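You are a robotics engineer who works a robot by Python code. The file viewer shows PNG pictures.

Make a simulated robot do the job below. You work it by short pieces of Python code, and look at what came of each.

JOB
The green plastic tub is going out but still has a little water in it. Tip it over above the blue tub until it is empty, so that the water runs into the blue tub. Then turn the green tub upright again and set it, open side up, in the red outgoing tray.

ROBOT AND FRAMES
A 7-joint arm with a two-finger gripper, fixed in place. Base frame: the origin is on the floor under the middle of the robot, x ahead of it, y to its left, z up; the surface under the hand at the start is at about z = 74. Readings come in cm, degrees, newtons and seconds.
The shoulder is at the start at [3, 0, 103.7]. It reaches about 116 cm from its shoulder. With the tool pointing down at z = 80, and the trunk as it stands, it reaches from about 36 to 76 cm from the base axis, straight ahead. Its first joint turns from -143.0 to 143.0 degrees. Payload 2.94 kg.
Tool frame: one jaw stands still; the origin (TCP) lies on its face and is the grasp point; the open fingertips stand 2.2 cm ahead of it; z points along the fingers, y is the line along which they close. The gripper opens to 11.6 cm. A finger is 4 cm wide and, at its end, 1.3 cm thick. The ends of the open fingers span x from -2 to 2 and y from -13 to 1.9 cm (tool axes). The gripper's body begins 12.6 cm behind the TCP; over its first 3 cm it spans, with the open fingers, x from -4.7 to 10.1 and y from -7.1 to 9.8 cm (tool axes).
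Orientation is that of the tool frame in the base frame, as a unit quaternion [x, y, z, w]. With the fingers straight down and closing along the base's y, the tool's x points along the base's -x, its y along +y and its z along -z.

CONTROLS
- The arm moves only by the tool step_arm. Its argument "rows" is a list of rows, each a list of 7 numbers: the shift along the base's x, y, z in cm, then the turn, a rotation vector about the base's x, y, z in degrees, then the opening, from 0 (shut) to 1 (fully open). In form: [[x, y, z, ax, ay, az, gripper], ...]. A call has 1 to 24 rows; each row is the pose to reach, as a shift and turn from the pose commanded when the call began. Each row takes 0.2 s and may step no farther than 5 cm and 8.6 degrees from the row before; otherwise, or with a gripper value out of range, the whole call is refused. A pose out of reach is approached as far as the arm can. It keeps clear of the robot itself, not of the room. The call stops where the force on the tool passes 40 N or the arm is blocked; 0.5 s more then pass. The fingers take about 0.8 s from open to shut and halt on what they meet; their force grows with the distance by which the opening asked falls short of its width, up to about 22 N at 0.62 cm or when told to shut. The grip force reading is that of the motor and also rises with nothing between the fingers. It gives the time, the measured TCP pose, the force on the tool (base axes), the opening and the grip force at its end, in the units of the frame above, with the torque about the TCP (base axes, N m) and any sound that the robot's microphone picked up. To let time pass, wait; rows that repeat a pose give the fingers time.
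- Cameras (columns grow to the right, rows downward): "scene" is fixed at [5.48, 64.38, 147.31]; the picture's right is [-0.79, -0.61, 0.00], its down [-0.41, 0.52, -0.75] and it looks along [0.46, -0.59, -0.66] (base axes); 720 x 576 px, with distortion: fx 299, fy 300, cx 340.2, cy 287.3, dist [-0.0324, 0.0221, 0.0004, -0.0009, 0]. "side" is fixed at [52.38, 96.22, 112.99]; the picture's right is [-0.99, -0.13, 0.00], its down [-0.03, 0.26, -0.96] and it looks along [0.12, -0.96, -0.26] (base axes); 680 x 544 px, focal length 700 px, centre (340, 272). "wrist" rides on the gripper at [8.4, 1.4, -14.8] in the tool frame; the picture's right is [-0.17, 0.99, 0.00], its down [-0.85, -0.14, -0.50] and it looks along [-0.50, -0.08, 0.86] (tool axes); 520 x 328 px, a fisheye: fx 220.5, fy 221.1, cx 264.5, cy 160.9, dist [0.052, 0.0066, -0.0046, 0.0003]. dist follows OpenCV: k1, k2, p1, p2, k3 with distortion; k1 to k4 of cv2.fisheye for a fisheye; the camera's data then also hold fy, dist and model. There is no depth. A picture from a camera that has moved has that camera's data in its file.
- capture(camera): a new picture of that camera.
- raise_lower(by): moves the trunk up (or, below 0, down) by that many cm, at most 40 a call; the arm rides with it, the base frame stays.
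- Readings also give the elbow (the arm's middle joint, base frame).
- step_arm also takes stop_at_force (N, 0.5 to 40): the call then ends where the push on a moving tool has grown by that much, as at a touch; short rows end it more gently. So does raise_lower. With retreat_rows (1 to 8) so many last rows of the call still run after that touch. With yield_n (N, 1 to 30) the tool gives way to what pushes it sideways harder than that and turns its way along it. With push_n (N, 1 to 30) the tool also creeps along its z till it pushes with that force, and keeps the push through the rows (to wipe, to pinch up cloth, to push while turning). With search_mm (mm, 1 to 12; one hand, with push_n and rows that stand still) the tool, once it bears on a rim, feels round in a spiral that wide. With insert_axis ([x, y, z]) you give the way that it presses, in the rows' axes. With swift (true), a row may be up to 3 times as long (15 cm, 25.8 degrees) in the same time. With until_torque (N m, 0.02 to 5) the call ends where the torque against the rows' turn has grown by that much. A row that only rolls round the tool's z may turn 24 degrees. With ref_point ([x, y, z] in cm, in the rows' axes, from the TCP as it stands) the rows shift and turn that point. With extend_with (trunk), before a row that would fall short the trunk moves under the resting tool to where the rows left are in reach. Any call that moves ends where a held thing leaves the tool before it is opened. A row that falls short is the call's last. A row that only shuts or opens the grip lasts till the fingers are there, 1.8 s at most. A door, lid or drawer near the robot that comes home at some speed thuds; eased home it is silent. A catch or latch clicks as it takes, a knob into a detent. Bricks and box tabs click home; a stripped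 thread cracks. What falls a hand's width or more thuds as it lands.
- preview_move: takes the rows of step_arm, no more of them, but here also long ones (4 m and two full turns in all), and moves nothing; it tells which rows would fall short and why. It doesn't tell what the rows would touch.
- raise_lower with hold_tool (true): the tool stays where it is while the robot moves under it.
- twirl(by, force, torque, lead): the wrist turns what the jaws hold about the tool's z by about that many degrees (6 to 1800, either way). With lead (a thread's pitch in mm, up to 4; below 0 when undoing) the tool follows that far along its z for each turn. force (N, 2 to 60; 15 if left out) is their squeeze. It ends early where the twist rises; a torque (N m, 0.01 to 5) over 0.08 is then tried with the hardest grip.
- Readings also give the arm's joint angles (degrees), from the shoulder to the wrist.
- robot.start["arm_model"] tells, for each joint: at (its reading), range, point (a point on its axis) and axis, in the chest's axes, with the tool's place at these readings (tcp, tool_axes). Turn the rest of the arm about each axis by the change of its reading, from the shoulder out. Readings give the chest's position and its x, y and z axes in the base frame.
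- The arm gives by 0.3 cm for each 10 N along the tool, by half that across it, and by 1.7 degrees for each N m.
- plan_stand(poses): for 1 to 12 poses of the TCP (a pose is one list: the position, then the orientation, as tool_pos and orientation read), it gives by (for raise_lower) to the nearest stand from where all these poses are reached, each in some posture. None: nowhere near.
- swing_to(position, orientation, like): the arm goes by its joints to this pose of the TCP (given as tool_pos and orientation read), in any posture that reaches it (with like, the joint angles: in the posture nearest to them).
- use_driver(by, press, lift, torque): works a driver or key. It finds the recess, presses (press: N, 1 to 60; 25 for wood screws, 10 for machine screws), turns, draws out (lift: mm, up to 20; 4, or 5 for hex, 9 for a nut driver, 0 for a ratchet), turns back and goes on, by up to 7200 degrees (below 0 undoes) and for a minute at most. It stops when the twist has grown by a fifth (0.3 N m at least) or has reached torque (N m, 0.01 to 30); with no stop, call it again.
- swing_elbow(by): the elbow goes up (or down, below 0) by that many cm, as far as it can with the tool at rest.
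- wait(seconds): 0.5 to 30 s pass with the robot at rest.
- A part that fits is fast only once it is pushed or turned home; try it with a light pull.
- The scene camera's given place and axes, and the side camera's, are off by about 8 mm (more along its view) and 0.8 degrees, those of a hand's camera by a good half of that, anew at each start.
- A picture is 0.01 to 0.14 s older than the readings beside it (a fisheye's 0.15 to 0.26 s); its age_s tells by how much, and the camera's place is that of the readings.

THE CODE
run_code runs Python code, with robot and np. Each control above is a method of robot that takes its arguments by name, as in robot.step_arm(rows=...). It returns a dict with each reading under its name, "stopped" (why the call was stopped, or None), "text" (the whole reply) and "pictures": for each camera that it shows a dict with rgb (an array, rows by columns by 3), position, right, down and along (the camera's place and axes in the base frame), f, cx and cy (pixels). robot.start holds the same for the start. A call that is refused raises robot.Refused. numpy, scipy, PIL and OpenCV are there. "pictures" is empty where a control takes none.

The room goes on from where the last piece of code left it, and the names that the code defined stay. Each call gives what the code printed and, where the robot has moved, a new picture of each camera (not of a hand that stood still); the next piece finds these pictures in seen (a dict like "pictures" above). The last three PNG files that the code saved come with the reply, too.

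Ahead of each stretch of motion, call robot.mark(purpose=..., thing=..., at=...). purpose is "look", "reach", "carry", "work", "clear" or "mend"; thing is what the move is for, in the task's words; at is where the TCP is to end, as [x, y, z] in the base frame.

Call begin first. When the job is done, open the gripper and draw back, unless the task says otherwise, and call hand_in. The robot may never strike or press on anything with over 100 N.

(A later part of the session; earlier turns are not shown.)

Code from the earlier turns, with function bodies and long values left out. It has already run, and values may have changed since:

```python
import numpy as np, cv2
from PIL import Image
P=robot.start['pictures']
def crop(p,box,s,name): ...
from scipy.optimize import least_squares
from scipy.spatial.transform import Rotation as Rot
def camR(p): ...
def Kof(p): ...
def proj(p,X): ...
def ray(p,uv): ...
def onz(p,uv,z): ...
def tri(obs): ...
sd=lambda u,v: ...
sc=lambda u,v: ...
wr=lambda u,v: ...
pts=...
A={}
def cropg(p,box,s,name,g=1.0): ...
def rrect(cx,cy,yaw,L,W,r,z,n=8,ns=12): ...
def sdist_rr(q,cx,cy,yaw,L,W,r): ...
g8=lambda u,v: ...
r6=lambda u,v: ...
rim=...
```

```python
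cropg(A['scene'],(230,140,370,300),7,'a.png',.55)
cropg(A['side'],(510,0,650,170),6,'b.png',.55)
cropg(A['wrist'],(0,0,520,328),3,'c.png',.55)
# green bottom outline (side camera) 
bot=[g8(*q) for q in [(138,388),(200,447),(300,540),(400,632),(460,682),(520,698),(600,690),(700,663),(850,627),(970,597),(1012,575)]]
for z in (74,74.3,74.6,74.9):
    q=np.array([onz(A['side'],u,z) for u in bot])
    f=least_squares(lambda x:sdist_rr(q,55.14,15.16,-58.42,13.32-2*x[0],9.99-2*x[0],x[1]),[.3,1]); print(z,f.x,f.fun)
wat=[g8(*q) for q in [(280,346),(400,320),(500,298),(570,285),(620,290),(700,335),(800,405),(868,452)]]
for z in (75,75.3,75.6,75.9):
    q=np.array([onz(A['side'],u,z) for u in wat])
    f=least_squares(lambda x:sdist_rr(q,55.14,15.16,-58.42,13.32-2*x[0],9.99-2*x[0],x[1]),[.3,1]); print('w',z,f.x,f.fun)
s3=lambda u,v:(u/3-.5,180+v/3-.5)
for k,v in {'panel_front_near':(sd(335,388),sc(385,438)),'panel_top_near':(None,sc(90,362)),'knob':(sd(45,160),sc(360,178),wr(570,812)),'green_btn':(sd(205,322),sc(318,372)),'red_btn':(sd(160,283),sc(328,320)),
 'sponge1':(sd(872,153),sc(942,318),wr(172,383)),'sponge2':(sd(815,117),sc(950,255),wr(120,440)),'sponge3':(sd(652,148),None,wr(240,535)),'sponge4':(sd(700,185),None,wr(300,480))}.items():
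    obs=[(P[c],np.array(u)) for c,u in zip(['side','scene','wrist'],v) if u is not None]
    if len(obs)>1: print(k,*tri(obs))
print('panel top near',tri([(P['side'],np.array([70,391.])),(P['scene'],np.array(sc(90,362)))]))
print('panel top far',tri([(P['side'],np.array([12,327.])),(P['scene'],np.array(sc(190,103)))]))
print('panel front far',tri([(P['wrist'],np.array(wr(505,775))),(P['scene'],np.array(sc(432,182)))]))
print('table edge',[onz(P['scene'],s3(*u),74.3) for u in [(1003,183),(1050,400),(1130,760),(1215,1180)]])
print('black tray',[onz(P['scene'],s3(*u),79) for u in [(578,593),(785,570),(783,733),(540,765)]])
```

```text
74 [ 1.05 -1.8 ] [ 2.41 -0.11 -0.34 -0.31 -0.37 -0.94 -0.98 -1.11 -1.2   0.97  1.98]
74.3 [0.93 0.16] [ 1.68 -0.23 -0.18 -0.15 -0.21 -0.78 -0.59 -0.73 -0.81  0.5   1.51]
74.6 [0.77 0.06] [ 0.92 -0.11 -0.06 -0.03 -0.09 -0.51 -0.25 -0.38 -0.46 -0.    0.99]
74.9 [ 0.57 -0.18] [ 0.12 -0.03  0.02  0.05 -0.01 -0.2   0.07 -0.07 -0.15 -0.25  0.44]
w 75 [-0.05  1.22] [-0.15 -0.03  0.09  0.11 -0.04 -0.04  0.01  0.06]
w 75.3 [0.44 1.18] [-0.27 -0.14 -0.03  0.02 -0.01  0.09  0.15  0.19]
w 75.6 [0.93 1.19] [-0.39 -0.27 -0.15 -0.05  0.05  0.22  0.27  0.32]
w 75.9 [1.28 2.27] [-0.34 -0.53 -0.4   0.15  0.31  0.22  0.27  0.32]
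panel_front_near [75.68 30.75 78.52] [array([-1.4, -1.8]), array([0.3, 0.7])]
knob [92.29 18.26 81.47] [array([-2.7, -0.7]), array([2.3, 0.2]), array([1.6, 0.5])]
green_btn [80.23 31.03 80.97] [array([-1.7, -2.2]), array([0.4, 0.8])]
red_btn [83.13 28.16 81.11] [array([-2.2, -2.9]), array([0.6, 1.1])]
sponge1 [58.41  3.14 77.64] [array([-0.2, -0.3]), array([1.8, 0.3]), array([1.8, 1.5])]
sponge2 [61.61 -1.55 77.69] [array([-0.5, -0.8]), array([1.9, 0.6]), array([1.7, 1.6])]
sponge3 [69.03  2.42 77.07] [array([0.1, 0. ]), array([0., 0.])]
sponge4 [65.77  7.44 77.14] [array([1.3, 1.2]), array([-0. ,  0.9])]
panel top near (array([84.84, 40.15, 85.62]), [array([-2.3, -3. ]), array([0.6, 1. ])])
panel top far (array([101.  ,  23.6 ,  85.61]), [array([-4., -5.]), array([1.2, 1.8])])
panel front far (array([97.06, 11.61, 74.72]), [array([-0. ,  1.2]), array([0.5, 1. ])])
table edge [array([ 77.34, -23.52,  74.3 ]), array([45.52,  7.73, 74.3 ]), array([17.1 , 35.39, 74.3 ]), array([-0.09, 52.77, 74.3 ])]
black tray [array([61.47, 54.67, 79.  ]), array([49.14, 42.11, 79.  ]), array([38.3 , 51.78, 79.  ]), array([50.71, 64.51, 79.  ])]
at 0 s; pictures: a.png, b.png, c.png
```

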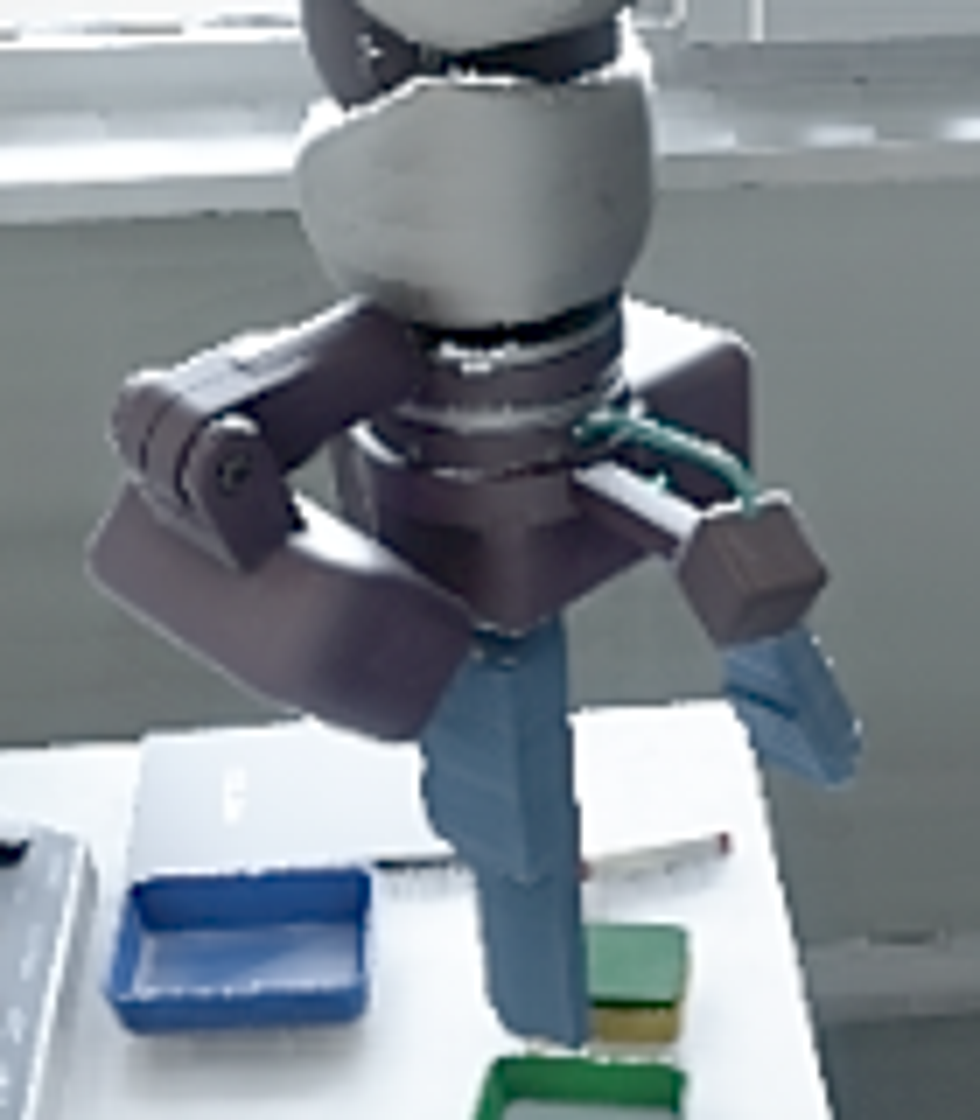

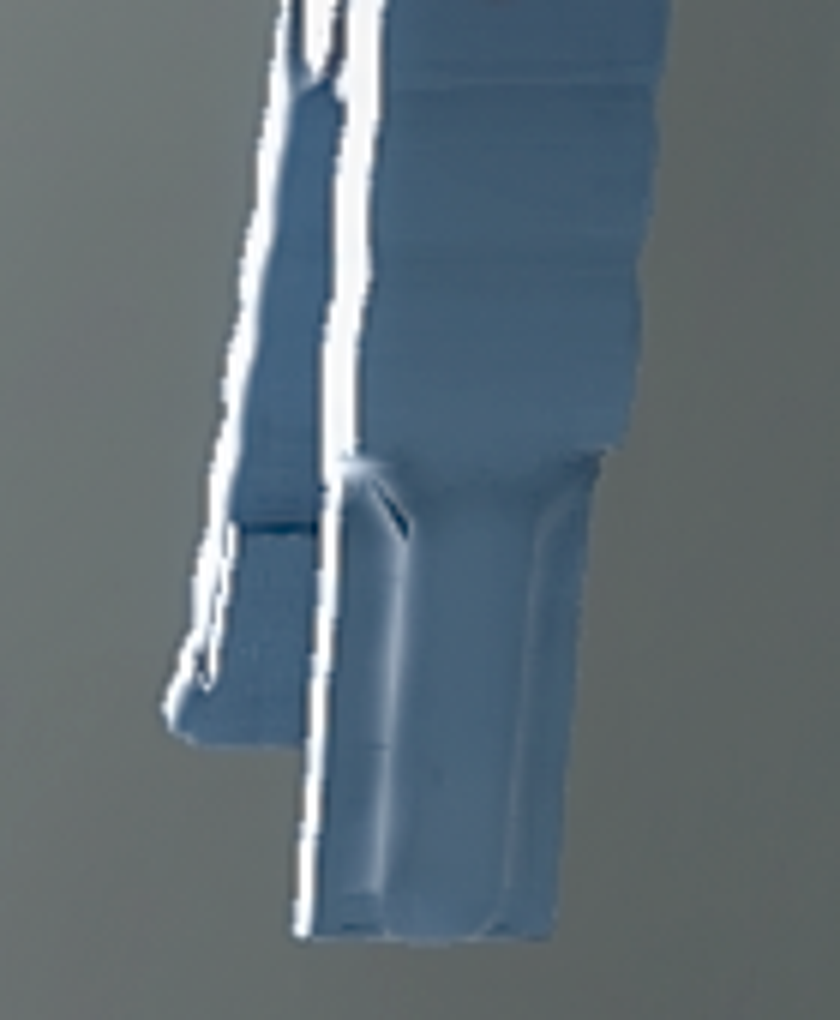

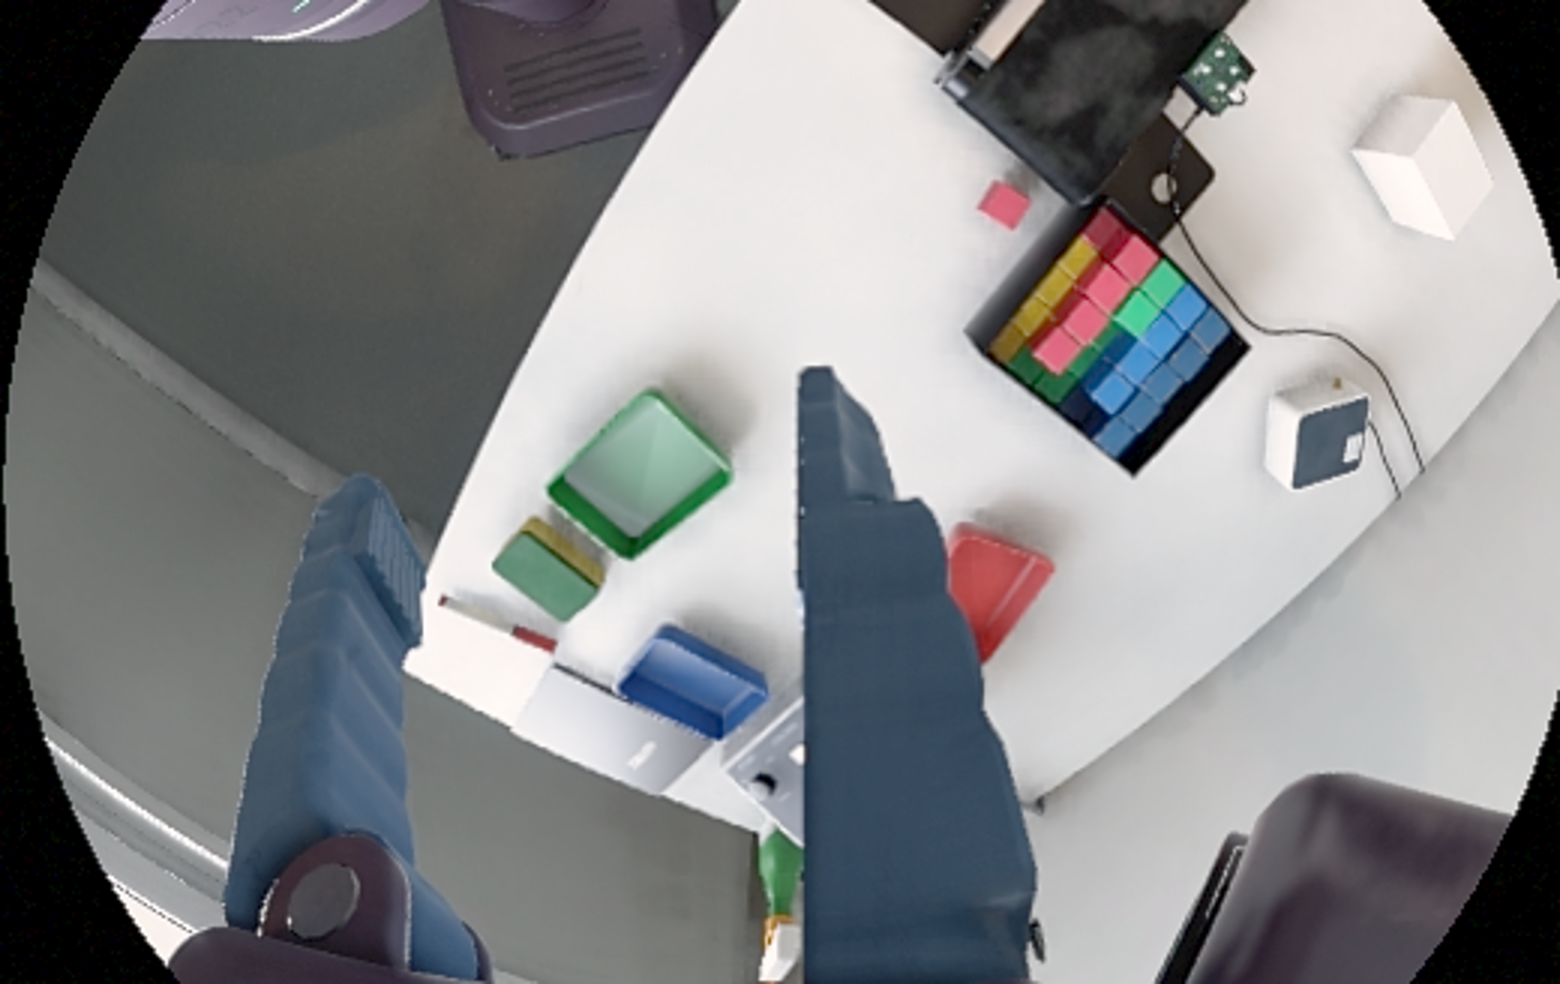

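```python
L,W,H=13.3,10.0,3.5
def Rz(a): return Rot.from_euler('z',a,degrees=True)
def grasp_in_tub(wall,lean=6,depth=2.0,fixed_out=True):
    n={'-x':[-1,0,0],'+x':[1,0,0],'-y':[0,-1,0],'+y':[0,1,0]}[wall]; n=np.array(n,float)
    half=L/2 if 'x' in wall else W/2
    a=np.radians(lean); z=-(np.array([0,0,1.])*np.cos(a)+n*np.sin(a)); out=n*np.cos(a)-np.array([0,0,1.])*np.sin(a)
    y=out if fixed_out else -out
    R=Rot.from_matrix(np.c_[np.cross(y,z),y,z])
    p=n*half+0.15*y+z*(depth-2.2)
    return p,R
def tcp_of(pT,RT,G): return pT+RT.apply(G[0]),RT*G[1]
def pour_pose(lip,psi,phi,tilt,lipT):
    d=np.array([np.cos(np.radians(psi+phi)),np.sin(np.radians(psi+phi)),0])
    RT=Rot.from_rotvec(np.cross([0,0,1],d)*np.radians(tilt))*Rz(psi)
    return np.array(lip)-RT.apply(lipT),RT
cur=(np.array(robot.start['tool_pos']),Rot.from_quat(robot.start['orientation']))
def rows_of(poses,base,g):
    gs=np.broadcast_to(g,len(poses))
    return [list(map(float,np.r_[p-base[0],np.degrees((R*base[1].inv()).as_rotvec()),gg])) for (p,R),gg in zip(poses,gs)]
G=grasp_in_tub('-x')
lipT=np.array([L/2-.3,-W/2+.3,0])
for psi in (-35,-45,-58):
    poses=[tcp_of(np.array([55.1,15.2,86]),Rz(-58.4),G),tcp_of(np.array([55.1,15.2,78]),Rz(-58.4),G),tcp_of(np.array([55.1,15.2,85]),Rz(-58.4),G)]
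    for t,z in [(0,85),(15,84),(30,83),(60,82),(90,81),(115,82)]:
        poses.append(tcp_of(*pour_pose([79,14,z],psi,-40,t,lipT),G))
    poses+= [tcp_of(np.array([72.2,41.8,87]),Rz(-30.4),G),tcp_of(np.array([72.2,41.8,79]),Rz(-30.4),G)]
    print(psi,robot.plan_stand(poses=[list(map(float,np.r_[p,R.as_quat()])) for p,R in poses])['text'])
    print(robot.preview_move(rows=rows_of(poses,cur,0.3))['text'])
```

```text
-35 by: None
would fall short: row 7, 8, 9, 10, 11 (row 7: the arm can't take that pose from this posture; short by 1.6 cm and 8.0 degrees; no clear posture reaches the last pose from here; it does with the tool turned by [13.0, -8.0, 2.0] degrees about the base axes; with extend_with the robot looks for a place from which the rows are in reach)
-45 by: None
would fall short: row 4, 8, 9, 10, 11 (row 4: the arm can't take that pose from this posture; short by 0.3 cm and 0.0 degrees; no clear posture reaches the last pose from here; it does with the tool turned by [13.0, -8.0, 2.0] degrees about the base axes; with extend_with the robot looks for a place from which the rows are in reach)
-58 by: None
would fall short: row 4, 5, 9, 10, 11 (row 4: the arm can't take that pose from this posture; short by 4.3 cm and 0.0 degrees; no clear posture reaches the last pose from here; it does with the tool turned by [13.0, -8.0, 2.0] degrees about the base axes; with extend_with the robot looks for a place from which the rows are in reach)
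at 0 s; pictures: scene, wrist, side
```

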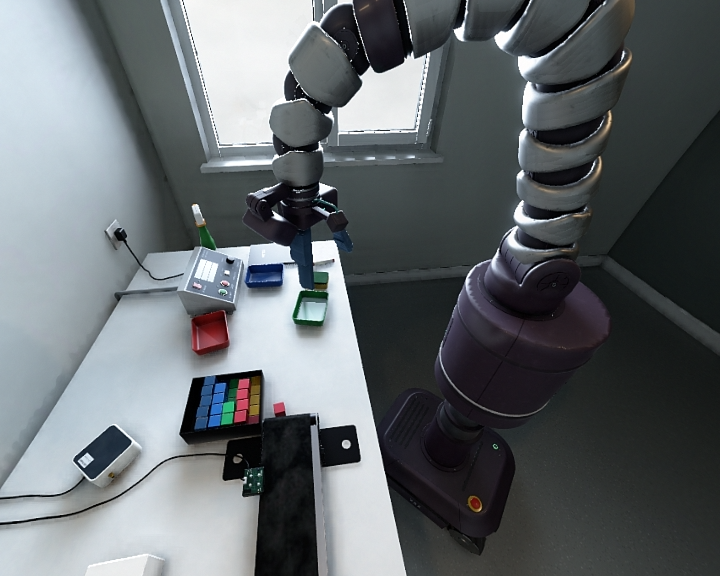

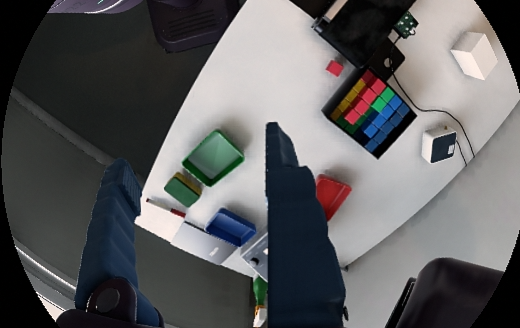

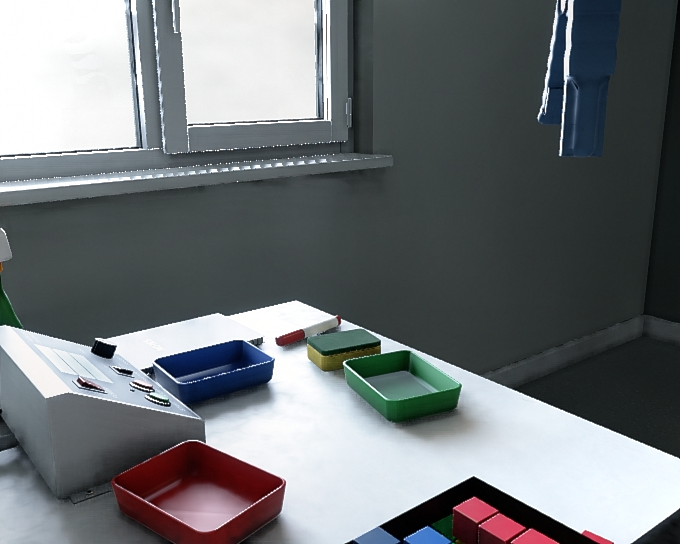

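```python
import time
def ps(poses):
    r=robot.plan_stand(poses=[list(map(float,np.r_[p,R.as_quat()])) for p,R in poses]); return r.get('by')
R0=Rot.from_quat([0,1,0,0])
t0=time.time()
for lean in (0,6,12,20,30):
    R=Rz(30)*Rot.from_euler('y',-lean,degrees=True)*R0
    print(lean,[(r,ps([(Rz(30).apply([r,0,80]),R)])) for r in (74,76,78,80,82,84,86,88,92)],time.time()-t0)
```

```text
0 [(74, 0.0), (76, None), (78, None), (80, None), (82, None), (84, None), (86, None), (88, None), (92, None)] 1.0995285511016846
6 [(74, 0.0), (76, 0.0), (78, 0.0), (80, None), (82, None), (84, None), (86, None), (88, None), (92, None)] 2.1795434951782227
12 [(74, 0.0), (76, 0.0), (78, 0.0), (80, 0.0), (82, 0.0), (84, None), (86, None), (88, None), (92, None)] 3.169177293777466
20 [(74, 0.0), (76, 0.0), (78, 0.0), (80, 0.0), (82, 0.0), (84, 0.0), (86, -10.0), (88, None), (92, None)] 4.145491600036621
30 [(74, 0.0), (76, 0.0), (78, 0.0), (80, 0.0), (82, 0.0), (84, 0.0), (86, 0.0), (88, 0.0), (92, None)] 5.113510370254517
at 0 s; pictures: scene, wrist, side
```

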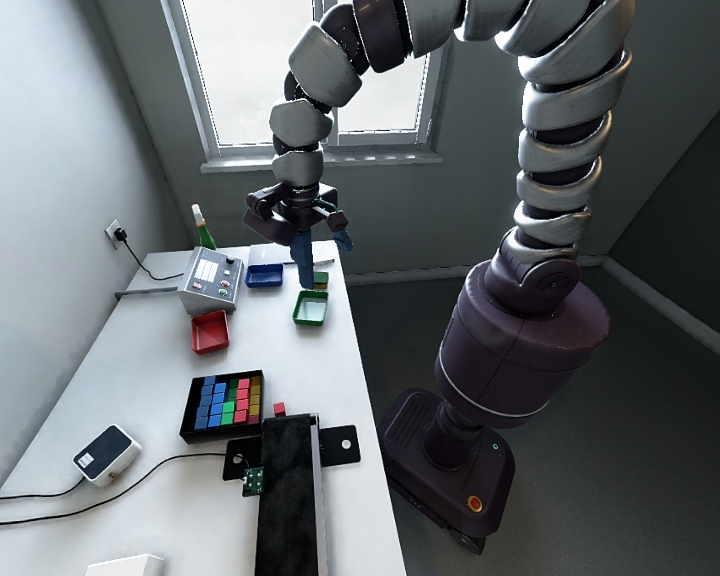

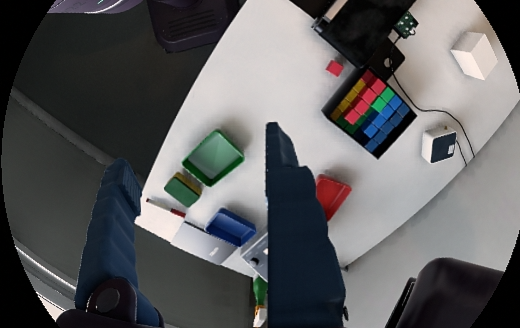

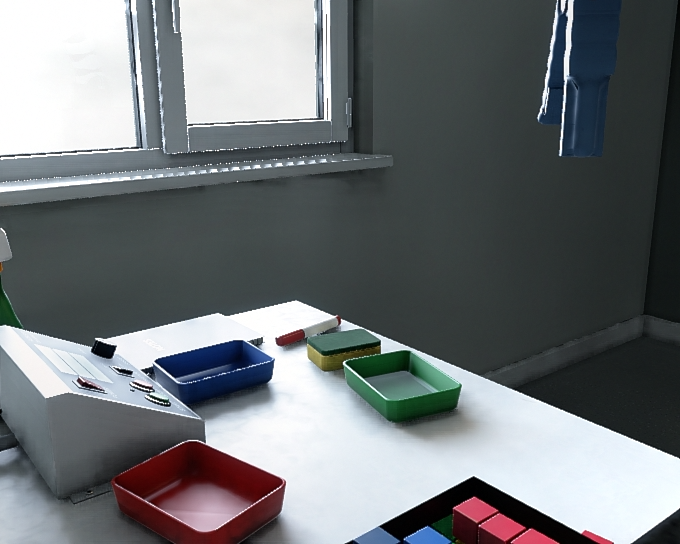

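```python
def grasp2(u=-1.5,side=20,lean=6,depth=1.7,gap=0.15):
    # near long wall (-y), fixed jaw inside; top of tool leans to -x by `side`; depth = middle of fingertip edge under the rim
    n=np.array([0,-1.,0]); a=np.radians(lean); s=np.radians(side)
    up=np.array([0,0,1.])*np.cos(a)+n*np.sin(a); out=n*np.cos(a)-np.array([0,0,1.])*np.sin(a)
    z=-(up*np.cos(s)+np.array([-1.,0,0])*np.sin(s)); y=-out
    R=Rot.from_matrix(np.c_[np.cross(y,z),y,z])
    tip=np.array([u,-W/2,0])-up*depth+gap*y
    return tip-2.2*z,R
S=6.81
def fk(q,trunk=0,full=False):
    q=np.radians(q); p=np.array([3.04,-0.01,103.73+trunk]); R=Rot.from_rotvec([0,0,-q[0]]).as_matrix(); pts=[p.copy()]
    def rot(R,ax,a):
        c,s=np.cos(a),np.sin(a)
        M={'x':[[1,0,0],[0,c,-s],[0,s,c]],'y':[[c,0,s],[0,1,0],[-s,0,c]],'z':[[c,-s,0],[s,c,0],[0,0,1]]}[ax]
        return R@np.array(M)
    p=p+R[:,2]*8.52; pts.append(p)
    for ax,a,l in [('y',q[1],S)]*3+[('x',q[2],S)]*2+[('y',q[3],S)]*4+[('z',q[4],6.1)]+[('y',q[5],S)]*2+[('y',q[5],6.0),('z',q[6],20.3)]:
        R=rot(R,ax,a); p=p+R[:,2]*l; pts.append(p)
    return (p,R,np.array(pts)) if full else (p,R)
q0=np.array(robot.start['arm_model']['at']); print(fk(q0))
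for side,psi,phi in [(20,-58.4,-35),(20,-50,-40),(25,-58.4,-35),(20,-65,-35)]:
    G=grasp2(side=side)
    poses=[tcp_of(np.array([55.1,15.2,86]),Rz(-58.4),G),tcp_of(np.array([55.1,15.2,78]),Rz(-58.4),G),tcp_of(np.array([55.1,15.2,84]),Rz(-58.4),G)]
    for t,z in [(0,83.5),(15,82.5),(30,82),(60,81),(90,80.5),(115,81.5)]:
        poses.append(tcp_of(*pour_pose([79.3,14.8,z],psi,phi,t,lipT),G))
    poses+= [tcp_of(np.array([72.2,41.8,85]),Rz(-30.4),G),tcp_of(np.array([72.2,41.8,79]),Rz(-30.4),G)]
    print(side,psi,phi,ps(poses),robot.preview_move(rows=rows_of(poses,cur,0.3))['text'])
```

```text
(array([ 39.11,  29.99, 109.05]), array([[-1., -0., -0.],
       [-0.,  1., -0.],
       [ 0., -0., -1.]]))
20 -58.4 -35 -10.0 would fall short: row 9 (row 9: joint 2 at its end (1 is at the shoulder); short by 0.7 cm and 6.0 degrees; another posture of the arm reaches the last pose; with extend_with the robot looks for a place from which the rows are in reach)
20 -50 -40 -10.0 would fall short: row 9, 10 (row 9: joint 2 at its end (1 is at the shoulder); short by 1.1 cm and 11.0 degrees; another posture of the arm reaches the last pose; with extend_with the robot looks for a place from which the rows are in reach)
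25 -58.4 -35 0.0 every row is in reach
20 -65 -35 0.0 every row is in reach
at 0 s; pictures: scene, wrist, side
```

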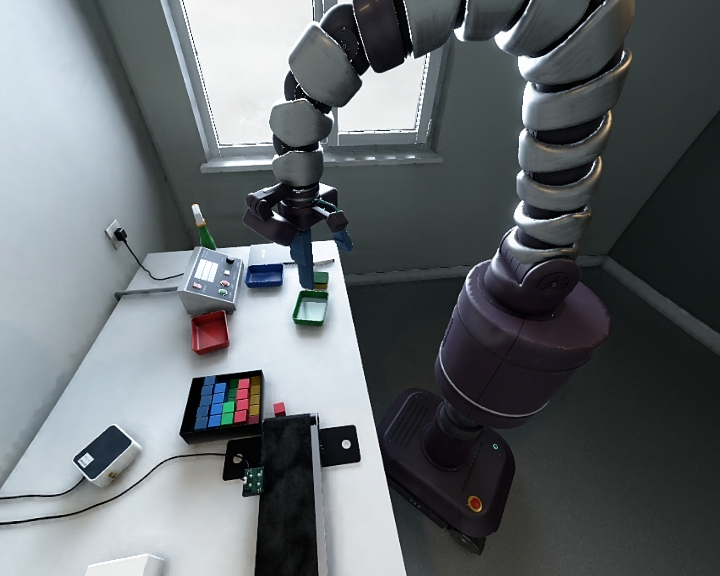

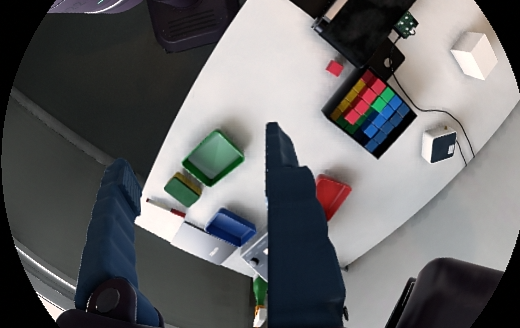

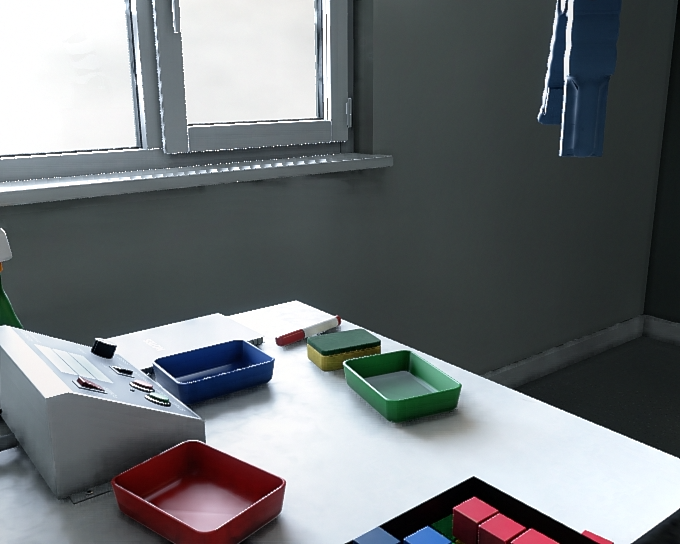

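```python
rng=np.array(robot.start['arm_model']['range']); mult=np.array([1,3,2,4,1,3,1.])
def ik(p,R,q,trunk=0):
    Rm=R.as_matrix()
    def f(x):
        pp,RR=fk(x,trunk); return np.r_[pp-p,30*Rot.from_matrix(RR@Rm.T).as_rotvec(),0.004*(x-q)*mult]
    s=least_squares(f,np.clip(q,rng[:,0]+.01,rng[:,1]-.01),bounds=(rng[:,0],rng[:,1])); return s.x,np.linalg.norm(s.fun[:6])
def interp(a,b,t):
    return a[0]+(b[0]-a[0])*t, Rot.from_rotvec((b[1]*a[1].inv()).as_rotvec()*t)*a[1]
body=np.array([[x,y,z] for x in(-4.7,4.7) for y in (-7.1,9.8) for z in (-12.6,-20)])
G=grasp2(side=22,u=-1.5)
poses=[cur,tcp_of(np.array([55.1,15.2,86]),Rz(-58.4),G),tcp_of(np.array([55.1,15.2,78]),Rz(-58.4),G),tcp_of(np.array([55.1,15.2,84]),Rz(-58.4),G)]
for t,z in [(0,83.5),(15,82.5),(30,82),(60,81),(90,80.5),(115,81.5)]:
    poses.append(tcp_of(*pour_pose([79.3,14.8,z],-62,-38,t,lipT),G))
poses+= [tcp_of(np.array([72.2,41.8,85]),Rz(-30.4),G),tcp_of(np.array([72.2,41.8,79]),Rz(-30.4),G)]
q=q0.copy()
for a,b in zip(poses[:-1],poses[1:]):
    for t in np.linspace(0,1,6)[1:]: q,e=ik(*interp(a,b,t),q)
    pts=fk(q,0,True)[2]; bb=b[0]+b[1].apply(body)
    print(b[0],q,round(e,2),'wrist',pts[-3],'lowest body',bb[bb[:,2].argmin()])
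for lean in (0,6):
  for u in (-1.5,-2.5):
    G=grasp2(side=22,u=u,lean=lean)
    print(lean,u,[(dr,robot.preview_move(rows=rows_of([tcp_of(np.array([72.2+dr*.866,41.8+dr*.5,z]),Rz(-30.4),G) for z in (84,80)],cur,.3))['text'][:26]) for dr in (0,1,2,3,4,5,6)])
```

```text
[49.72 14.62 86.35] [-20.02  13.92 -22.7   28.29  28.29   6.8   85.73] 0.0 wrist [ 42.39  21.67 110.61] lowest body [38.07 18.11 95.48]
[49.72 14.62 78.35] [-15.77  17.72 -26.64  27.05  29.09   4.69  91.99] 0.0 wrist [ 42.39  21.67 102.61] lowest body [38.07 18.11 87.48]
[49.72 14.62 84.35] [-19.46  14.86 -23.31  28.14  28.71   6.11  86.81] 0.0 wrist [ 42.39  21.68 108.6 ] lowest body [38.07 18.11 93.48]
[75.06 22.37 83.85] [-16.38  30.11  -7.42   2.4  -23.06  25.5   99.13] 0.01 wrist [ 68.18  29.87 108.1 ] lowest body [63.65 26.58 92.98]
[75.01 22.06 84.58] [ -1.35  25.79 -14.12   8.58  -6.14  17.58  98.42] 0.0 wrist [ 67.01  23.17 109.61] lowest body [63.17 23.87 93.96]
[74.88 21.31 85.67] [ 11.99  23.25 -19.8   12.08  23.29  11.87  79.98] 0.0 wrist [ 65.75  16.06 109.77] lowest body [66.25 12.09 94.14]
[74.43 18.76 87.  ] [ 52.02  26.44 -36.     9.13  74.5   11.6   39.72] 0.0 wrist [ 63.37   2.53 104.49] lowest body [65.31  6.76 89.04]
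[73.83 15.4  87.22] [ 62.23  36.02 -30.99   7.31  82.97  16.93  14.97] 0.0 wrist [61.67 -7.08 93.42] lowest body [64.85  4.17 82.29]
[73.35 12.64 87.44] [ 31.77  37.    -7.99   9.31 101.94  29.29  -0.54] 0.01 wrist [ 61.12 -10.18  82.81] lowest body [61.49 -1.8  76.34]
[67.72 38.76 85.35] [-22.22  26.44 -12.13   7.7  -18.31  19.8   86.13] 0.01 wrist [ 57.93  41.54 109.61] lowest body [55.8  36.37 94.48]
[67.72 38.76 79.35] [-22.92  28.86 -11.46   6.98 -22.58  18.74  88.68] 0.0 wrist [ 57.94  41.55 103.61] lowest body [55.8  36.37 88.48]
0 -1.5 [(0, 'every row is in reach'), (1, 'every row is in reach'), (2, 'every row is in reach'), (3, 'would fall short: row 1, 2'), (4, 'would fall short: row 1, 2'), (5, 'would fall short: row 1, 2'), (6, 'would fall short: row 1, 2')]
0 -2.5 [(0, 'every row is in reach'), (1, 'every row is in reach'), (2, 'every row is in reach'), (3, 'every row is in reach'), (4, 'would fall short: row 1, 2'), (5, 'would fall short: row 1, 2'), (6, 'would fall short: row 1, 2')]
6 -1.5 [(0, 'every row is in reach'), (1, 'every row is in reach'), (2, 'every row is in reach'), (3, 'every row is in reach'), (4, 'every row is in reach'), (5, 'every row is in reach'), (6, 'would fall short: row 1, 2')]
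6 -2.5 [(0, 'every row is in reach'), (1, 'every row is in reach'), (2, 'every row is in reach'), (3, 'every row is in reach'), (4, 'every row is in reach'), (5, 'every row is in reach'), (6, 'would fall short: row 2 (r')]
at 0 s; pictures: scene, wrist, side
```

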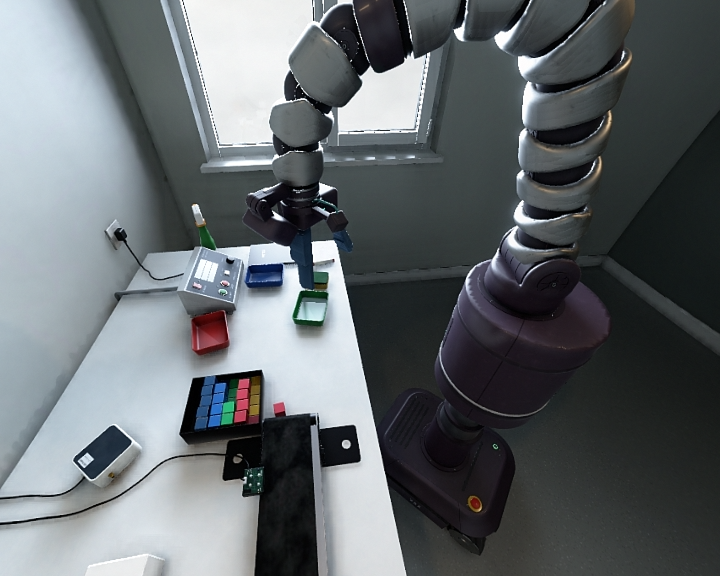

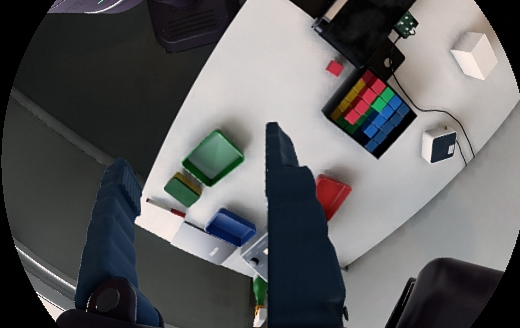

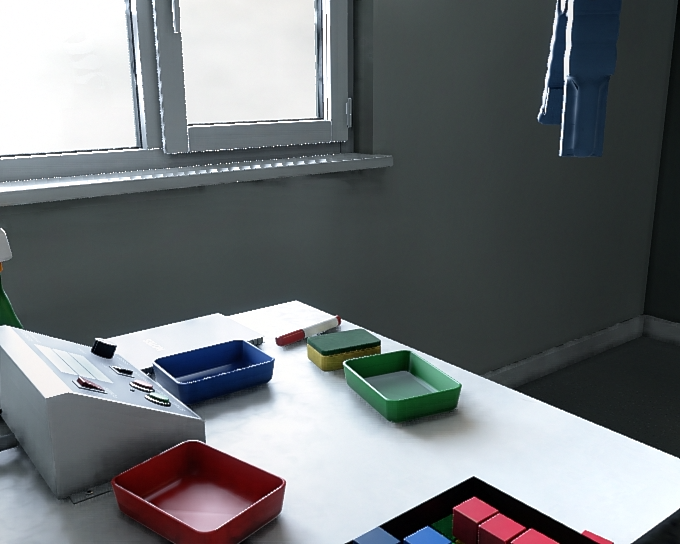

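```python
G=grasp2(side=22,u=-2.0)
for trunk in (0,-10):
  for psi,phi in [(-66,-28),(-72,-28)]:
    print('---',trunk,psi,phi)
    c0=(cur[0]+[0,0,trunk],cur[1])
    poses=[c0,tcp_of(np.array([55.1,15.2,86]),Rz(-58.4),G),tcp_of(np.array([55.1,15.2,78]),Rz(-58.4),G),tcp_of(np.array([55.1,15.2,84]),Rz(-58.4),G)]
    for t,z in [(0,83.5),(15,82.5),(30,82),(60,81),(90,81),(112,82.5)]:
        poses.append(tcp_of(*pour_pose([79.3,14.8,z],psi,phi,t,lipT),G))
    poses+= [tcp_of(np.array([72.2,41.8,85]),Rz(-30.4),G),tcp_of(np.array([72.2,41.8,79]),Rz(-30.4),G)]
    q=q0.copy()
    for a,b in zip(poses[:-1],poses[1:]):
        for t in np.linspace(0,1,6)[1:]: q,e=ik(*interp(a,b,t),q,trunk)
        pts=fk(q,trunk,True)[2]; bb=b[0]+b[1].apply(body)
        print(b[0],q.round(),round(e,2),'wrist',pts[-3],'low',bb[bb[:,2].argmin()])
    print(ps(poses[1:]),robot.preview_move(rows=rows_of(poses[1:],c0,0.3))['text'])
```

```text
--- 0 -66 -28
[49.46 15.05 86.35] [-21.  14. -23.  28.  28.   7.  86.] 0.0 wrist [ 42.12  22.1  110.61] low [37.8  18.53 95.48]
[49.46 15.05 78.35] [-16.  18. -27.  27.  29.   5.  93.] 0.0 wrist [ 42.12  22.1  102.61] low [37.8  18.53 87.48]
[49.46 15.05 84.35] [-20.  15. -23.  28.  29.   6.  87.] 0.0 wrist [ 42.13  22.1  108.6 ] low [37.8  18.53 93.48]
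[75.4  23.11 83.85] [-22.  32.  -4.  -1. -24.  29.  98.] 0.03 wrist [ 69.03  31.05 108.11] low [64.31 28.1  92.98]
[75.37 22.74 84.92] [ -4.  27. -12.   6.  -7.  21. 100.] 0.0 wrist [ 68.58  24.19 110.28] low [64.11 25.24 94.82]
[75.31 21.86 86.31] [ 10.  25. -18.   9.  17.  16.  87.] 0.0 wrist [ 68.06  16.72 111.07] low [67.02 12.94 95.42]
[75.1  18.8  88.12] [ 42.  27. -28.   8.  60.  15.  54.] 0.0 wrist [ 67.04   2.07 106.74] low [66.58  6.6  91.26]
[74.81 14.76 89.01] [ 51.  35. -24.   5.  73.  21.  36.] 0.0 wrist [66.26 -8.95 96.52] low [66.31  2.7  85.36]
[74.61 11.79 89.8 ] [26. 37. -4.  5. 92. 30. 25.] 0.01 wrist [ 65.97 -12.96  87.68] low [63.83 -4.95 81.08]
[67.29 39.01 85.35] [-21.  26. -13.   8. -18.  20.  87.] 0.01 wrist [ 57.5   41.79 109.61] low [55.36 36.62 94.48]
[67.29 39.01 79.35] [-22.  29. -13.   7. -23.  19.  90.] 0.0 wrist [ 57.5   41.8  103.61] low [55.36 36.62 88.48]
0.0 every row is in reach
--- 0 -72 -28
[49.46 15.05 86.35] [-21.  14. -23.  28.  28.   7.  86.] 0.0 wrist [ 42.12  22.1  110.61] low [37.8  18.53 95.48]
[49.46 15.05 78.35] [-16.  18. -27.  27.  29.   5.  93.] 0.0 wrist [ 42.12  22.1  102.61] low [37.8  18.53 87.48]
[49.46 15.05 84.35] [-20.  15. -23.  28.  29.   6.  87.] 0.0 wrist [ 42.13  22.1  108.6 ] low [37.8  18.53 93.48]
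[76.29 23.47 83.85] [-26.  35.  -1.  -5. -23.  31.  99.] 1.23 wrist [ 69.38  31.29 108.13] low [65.78 29.6  92.98]
[76.22 23.11 84.92] [  5.  37. -21.  -8. -26.  32. 102.] 0.0 wrist [ 69.62  25.26 110.28] low [65.28 26.77 94.82]
[76.07 22.24 86.31] [ 30.  37. -32.  -6. -19.  28. 105.] 0.0 wrist [ 68.32  17.89 111.07] low [66.9  14.23 95.42]
[75.54 19.22 88.12] [ 54.  31. -36.   4.  38.  15.  78.] 0.01 wrist [ 65.78   3.42 106.74] low [65.79  7.98 91.26]
[74.84 15.23 89.01] [ 63.  37. -31.   4.  68.  18.  40.] 0.0 wrist [63.85 -7.46 96.52] low [65.11  4.12 85.36]
[74.32 12.3  89.8 ] [ 45.  37. -16.   7.  94.  26.  19.] 0.0 wrist [ 63.15 -11.42  87.67] low [61.85 -3.23 81.08]
[67.29 39.01 85.35] [-17.  27. -16.   7. -18.  21.  88.] 0.01 wrist [ 57.5   41.79 109.61] low [55.36 36.62 94.48]
[67.29 39.01 79.35] [-18.  29. -15.   6. -23.  20.  90.] 0.0 wrist [ 57.5   41.8  103.61] low [55.36 36.62 88.48]
None would fall short: row 4 (row 4: the arm can't take that pose from this posture; short by 1.6 cm and 1.0 degrees; another posture of the arm reaches the last pose; with extend_with the robot looks for a place from which the rows are in reach)
--- -10 -66 -28
[49.46 15.05 86.35] [-21.  10. -20.  28.  23.  11.  85.] 0.0 wrist [ 42.12  22.1  110.61] low [37.8  18.53 95.48]
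[49.46 15.05 78.35] [-21.  13. -22.  28.  25.   8.  87.] 0.0 wrist [ 42.13  22.1  102.61] low [37.8  18.53 87.48]
[49.46 15.05 84.35] [-21.  10. -21.  28.  23.  10.  85.] 0.0 wrist [ 42.12  22.1  108.6 ] low [37.8  18.53 93.48]
[75.4  23.11 83.85] [-22.  29.  -4.  -2. -22.  31.  95.] 0.03 wrist [ 69.03  31.05 108.1 ] low [64.31 28.1  92.98]
[75.37 22.74 84.92] [-8. 24. -9.  6. -4. 24. 96.] 0.0 wrist [ 68.58  24.19 110.28] low [64.11 25.24 94.82]
[75.31 21.86 86.31] [  0.  21. -10.  10.  17.  18.  83.] 0.0 wrist [ 68.06  16.72 111.07] low [67.02 12.94 95.42]
[75.1  18.8  88.12] [ 6. 20. -3. 15. 59. 17. 39.] 0.0 wrist [ 67.04   2.07 106.74] low [66.58  6.6  91.26]
[74.81 14.76 89.01] [11. 25.  3. 15. 78. 25. 20.] 0.0 wrist [66.26 -8.95 96.52] low [66.31  2.7  85.36]
[74.61 11.79 89.8 ] [15. 30.  4. 12. 91. 32. 20.] 0.0 wrist [ 65.98 -12.96  87.67] low [63.83 -4.95 81.08]
[67.29 39.01 85.35] [-22.  23. -12.   7. -13.  23.  82.] 0.01 wrist [ 57.5   41.79 109.6 ] low [55.36 36.62 94.48]
[67.29 39.01 79.35] [-21.  25. -13.   8. -15.  21.  85.] 0.0 wrist [ 57.5   41.8  103.61] low [55.36 36.62 88.48]
0.0 every row is in reach
--- -10 -72 -28
[49.46 15.05 86.35] [-21.  10. -20.  28.  23.  11.  85.] 0.0 wrist [ 42.12  22.1  110.61] low [37.8  18.53 95.48]
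[49.46 15.05 78.35] [-21.  13. -22.  28.  25.   8.  87.] 0.0 wrist [ 42.13  22.1  102.61] low [37.8  18.53 87.48]
[49.46 15.05 84.35] [-21.  10. -21.  28.  23.  10.  85.] 0.0 wrist [ 42.12  22.1  108.6 ] low [37.8  18.53 93.48]
[76.29 23.47 83.85] [-26.  32.  -1.  -5. -24.  34.  96.] 1.25 wrist [ 69.34  31.3  107.99] low [65.78 29.6  92.98]
[76.22 23.11 84.92] [  5.  32. -19.  -6. -15.  33. 104.] 0.0 wrist [ 69.62  25.26 110.28] low [65.28 26.77 94.82]
[76.07 22.24 86.31] [ 28.  33. -30.  -7.  -9.  31. 106.] 0.0 wrist [ 68.32  17.89 111.07] low [66.9  14.23 95.42]
[75.54 19.22 88.12] [ 54.  24. -36.   5.  59.  17.  75.] 0.01 wrist [ 65.79   3.42 106.74] low [65.79  7.98 91.26]
[74.84 15.23 89.01] [ 65.  29. -35.   7.  89.  19.  40.] 0.0 wrist [63.85 -7.46 96.52] low [65.11  4.12 85.36]
[74.32 12.3  89.8 ] [ 64.  36. -29.   6.  92.  23.  30.] 0.0 wrist [ 63.15 -11.42  87.67] low [61.85 -3.23 81.08]
[67.29 39.01 85.35] [-12.  24. -19.   5. -11.  25.  83.] 0.01 wrist [ 57.5   41.79 109.6 ] low [55.36 36.62 94.48]
[67.29 39.01 79.35] [-11.  26. -20.   5. -15.  23.  86.] 0.0 wrist [ 57.5   41.8  103.61] low [55.36 36.62 88.48]
None would fall short: row 4 (row 4: the arm can't take that pose from this posture; short by 1.7 cm and 1.0 degrees; another posture of the arm reaches the last pose; with extend_with the robot looks for a place from which the rows are in reach)
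at 0 s; pictures: scene, wrist, side
```

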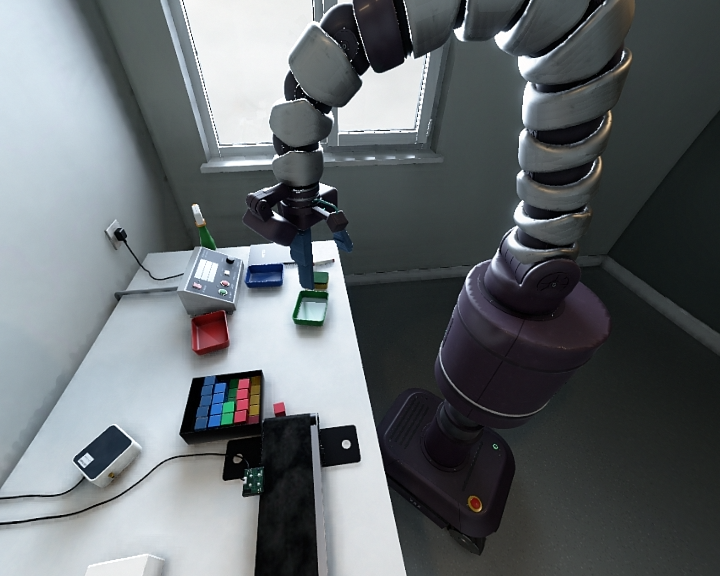

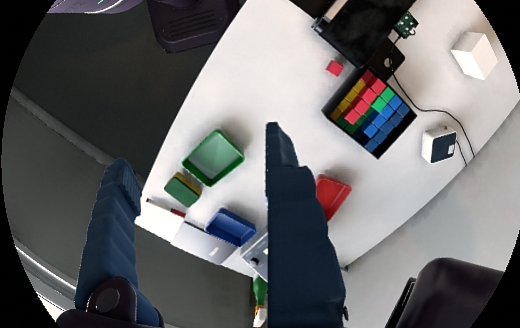

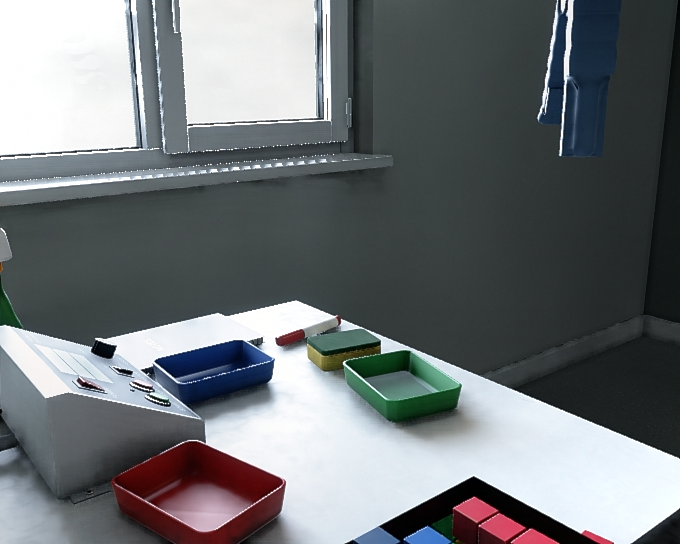

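```python
def pose_of(r): return np.array(r['tool_pos']),Rot.from_quat(r['orientation'])
def ease(n):
    t=np.arange(1,n+1)/n; return (1-np.cos(np.pi*t))/2
def snap(n=4):
    out={}
    for c in ['side','scene','wrist']:
        rs=[robot.capture(camera=c) for i in range(n)]
        ims=[r['pictures'][c] for r in rs]
        out[c]=dict(ims[-1]); out[c]['rgb']=np.mean([i['rgb'] for i in ims],0).round().astype(np.uint8)
    return out
shots=[(cur,A)]
G=grasp2(side=22,u=-2.0)
grasp=tcp_of(np.array([55.1,15.2,77.8]),Rz(-58.4),G)
pre=tcp_of(np.array([55.1,15.2,83.5]),Rz(-58.4),G)
robot.mark(purpose='reach',thing='green plastic tub',at=list(map(float,grasp[0])))
r=robot.raise_lower(by=-10); print(r['text']); cur=pose_of(r)
shots.append((cur,snap()))
n=12; e=ease(n)
r=robot.step_arm(rows=rows_of([interp(cur,pre,t) for t in e],cur,1-0.7*e)); print(r['text']); cur=pose_of(r)
print(pre[0],pre[1].as_quat())
shots.append((cur,snap()))
```

```text
clock: 1.8
tool_pos: [39.24, 30.09, 98.93]
orientation: [0.0, 1.0, -0.001, 0.0]
contact_force: [0.5, 0.0, -0.5]
wrist_torque: [0.01, 0.02, 0.0]
width: 11.58
gripper_force: 0.1
joint angles: [-34.6, 7.1, -5.4, 23.1, 11.0, 22.2, 34.0]
elbow: [23.37, 19.61, 141.77]
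trunk travel left (down, up): [-11.5, 37.5]
chest position: [0.03, 0.04, 102.22]
chest axes: [[1.0, 0.0, -0.0012], [0.0, 1.0, -0.0011], [0.0012, 0.0011, 1.0]]
clock: 5.2
tool_pos: [49.17, 15.11, 83.88]
orientation: [0.486, 0.851, -0.047, 0.191]
contact_force: [0.1, -0.1, 0.4]
wrist_torque: [0.02, -0.04, -0.01]
width: 3.56
gripper_force: 0.1
joint angles: [-21.3, 10.2, -21.9, 28.5, 28.6, 10.0, 81.5]
elbow: [26.08, 24.64, 129.17]
joints allow a turn about the tool's z of: [100.0, -310.0]
trunk travel left (down, up): [-11.5, 37.5]
chest position: [0.04, 0.04, 102.21]
chest axes: [[1.0, 0.0, -0.0014], [0.0, 1.0, -0.001], [0.0014, 0.001, 1.0]]
[49.46 15.05 83.85] [ 0.49  0.85 -0.05  0.19]
at 5 s; pictures: scene, wrist, side
```

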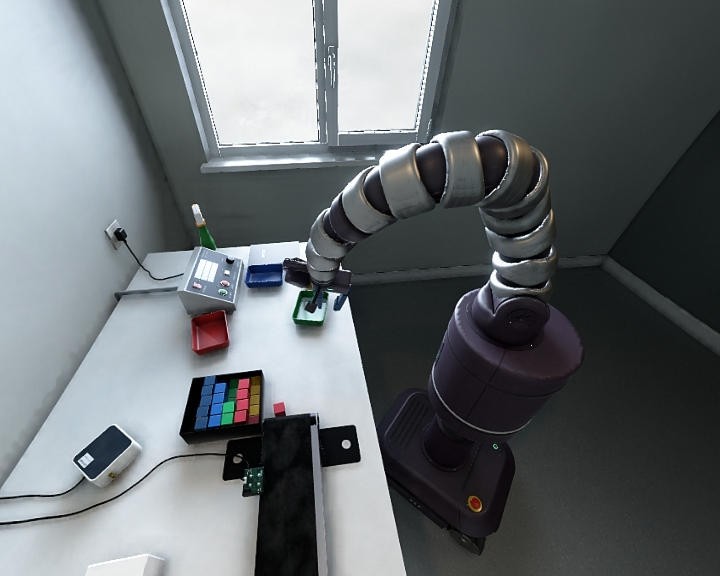

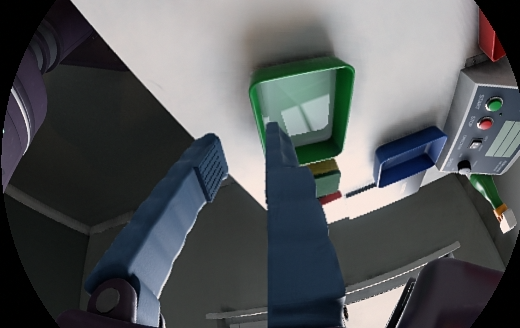

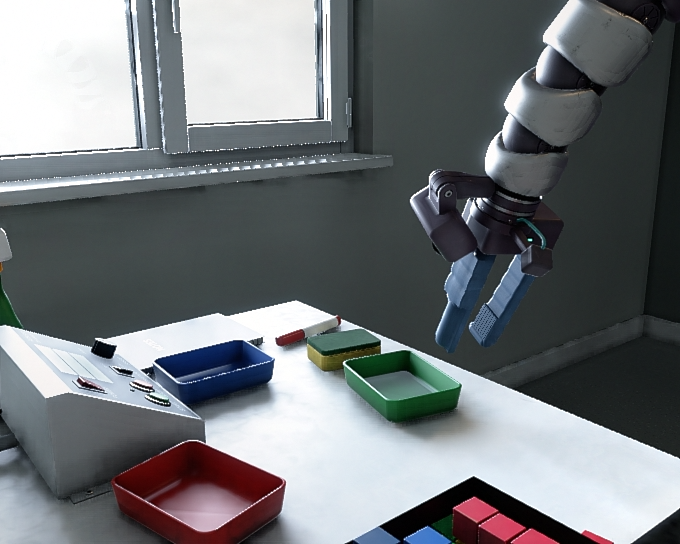

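```python
def overlay(p,box,s,name,curves,g=.65,pts=()):
    a=(255*(p['rgb']/255.)**g).astype(np.uint8)
    im=Image.fromarray(a).crop(box); im=np.array(im.resize((im.width*s,im.height*s),Image.BICUBIC))
    for X,col in curves:
        uv=(proj(p,X)+.5-box[:2])*s
        for u in uv:
            if np.all(np.abs(u)<1e4): cv2.circle(im,(int(round(u[0])),int(round(u[1]))),1,col,-1)
    for uv,col in pts:
        for u in (np.array(uv)+.5-box[:2])*s: cv2.circle(im,(int(round(u[0])),int(round(u[1]))),2,col,-1)
    Image.fromarray(im).save(name)
def seg(a,b,n=20): return np.linspace(a,b,n)
fing=np.r_[seg([2,0,2.2],[-2,0,2.2]),seg([2,0,2.2],[2,0,-4]),seg([-2,0,2.2],[-2,0,-4])]
S2=shots[2][1]; S1=shots[1][1]
cv=[(rrect(55.14,15.16,-58.4,13.3,10,1.1,78),(255,0,255)),(cur[0]+cur[1].apply(fing),(255,255,0))]
overlay(S2['wrist'],(190,40,370,200),6,'a.png',cv)
overlay(S2['side'],(330,270,530,430),6,'b.png',cv)
cropg(S1['wrist'],(120,110,400,300),5,'c.png',.65)
```

```text
at 5 s; pictures: a.png, b.png, c.png
```

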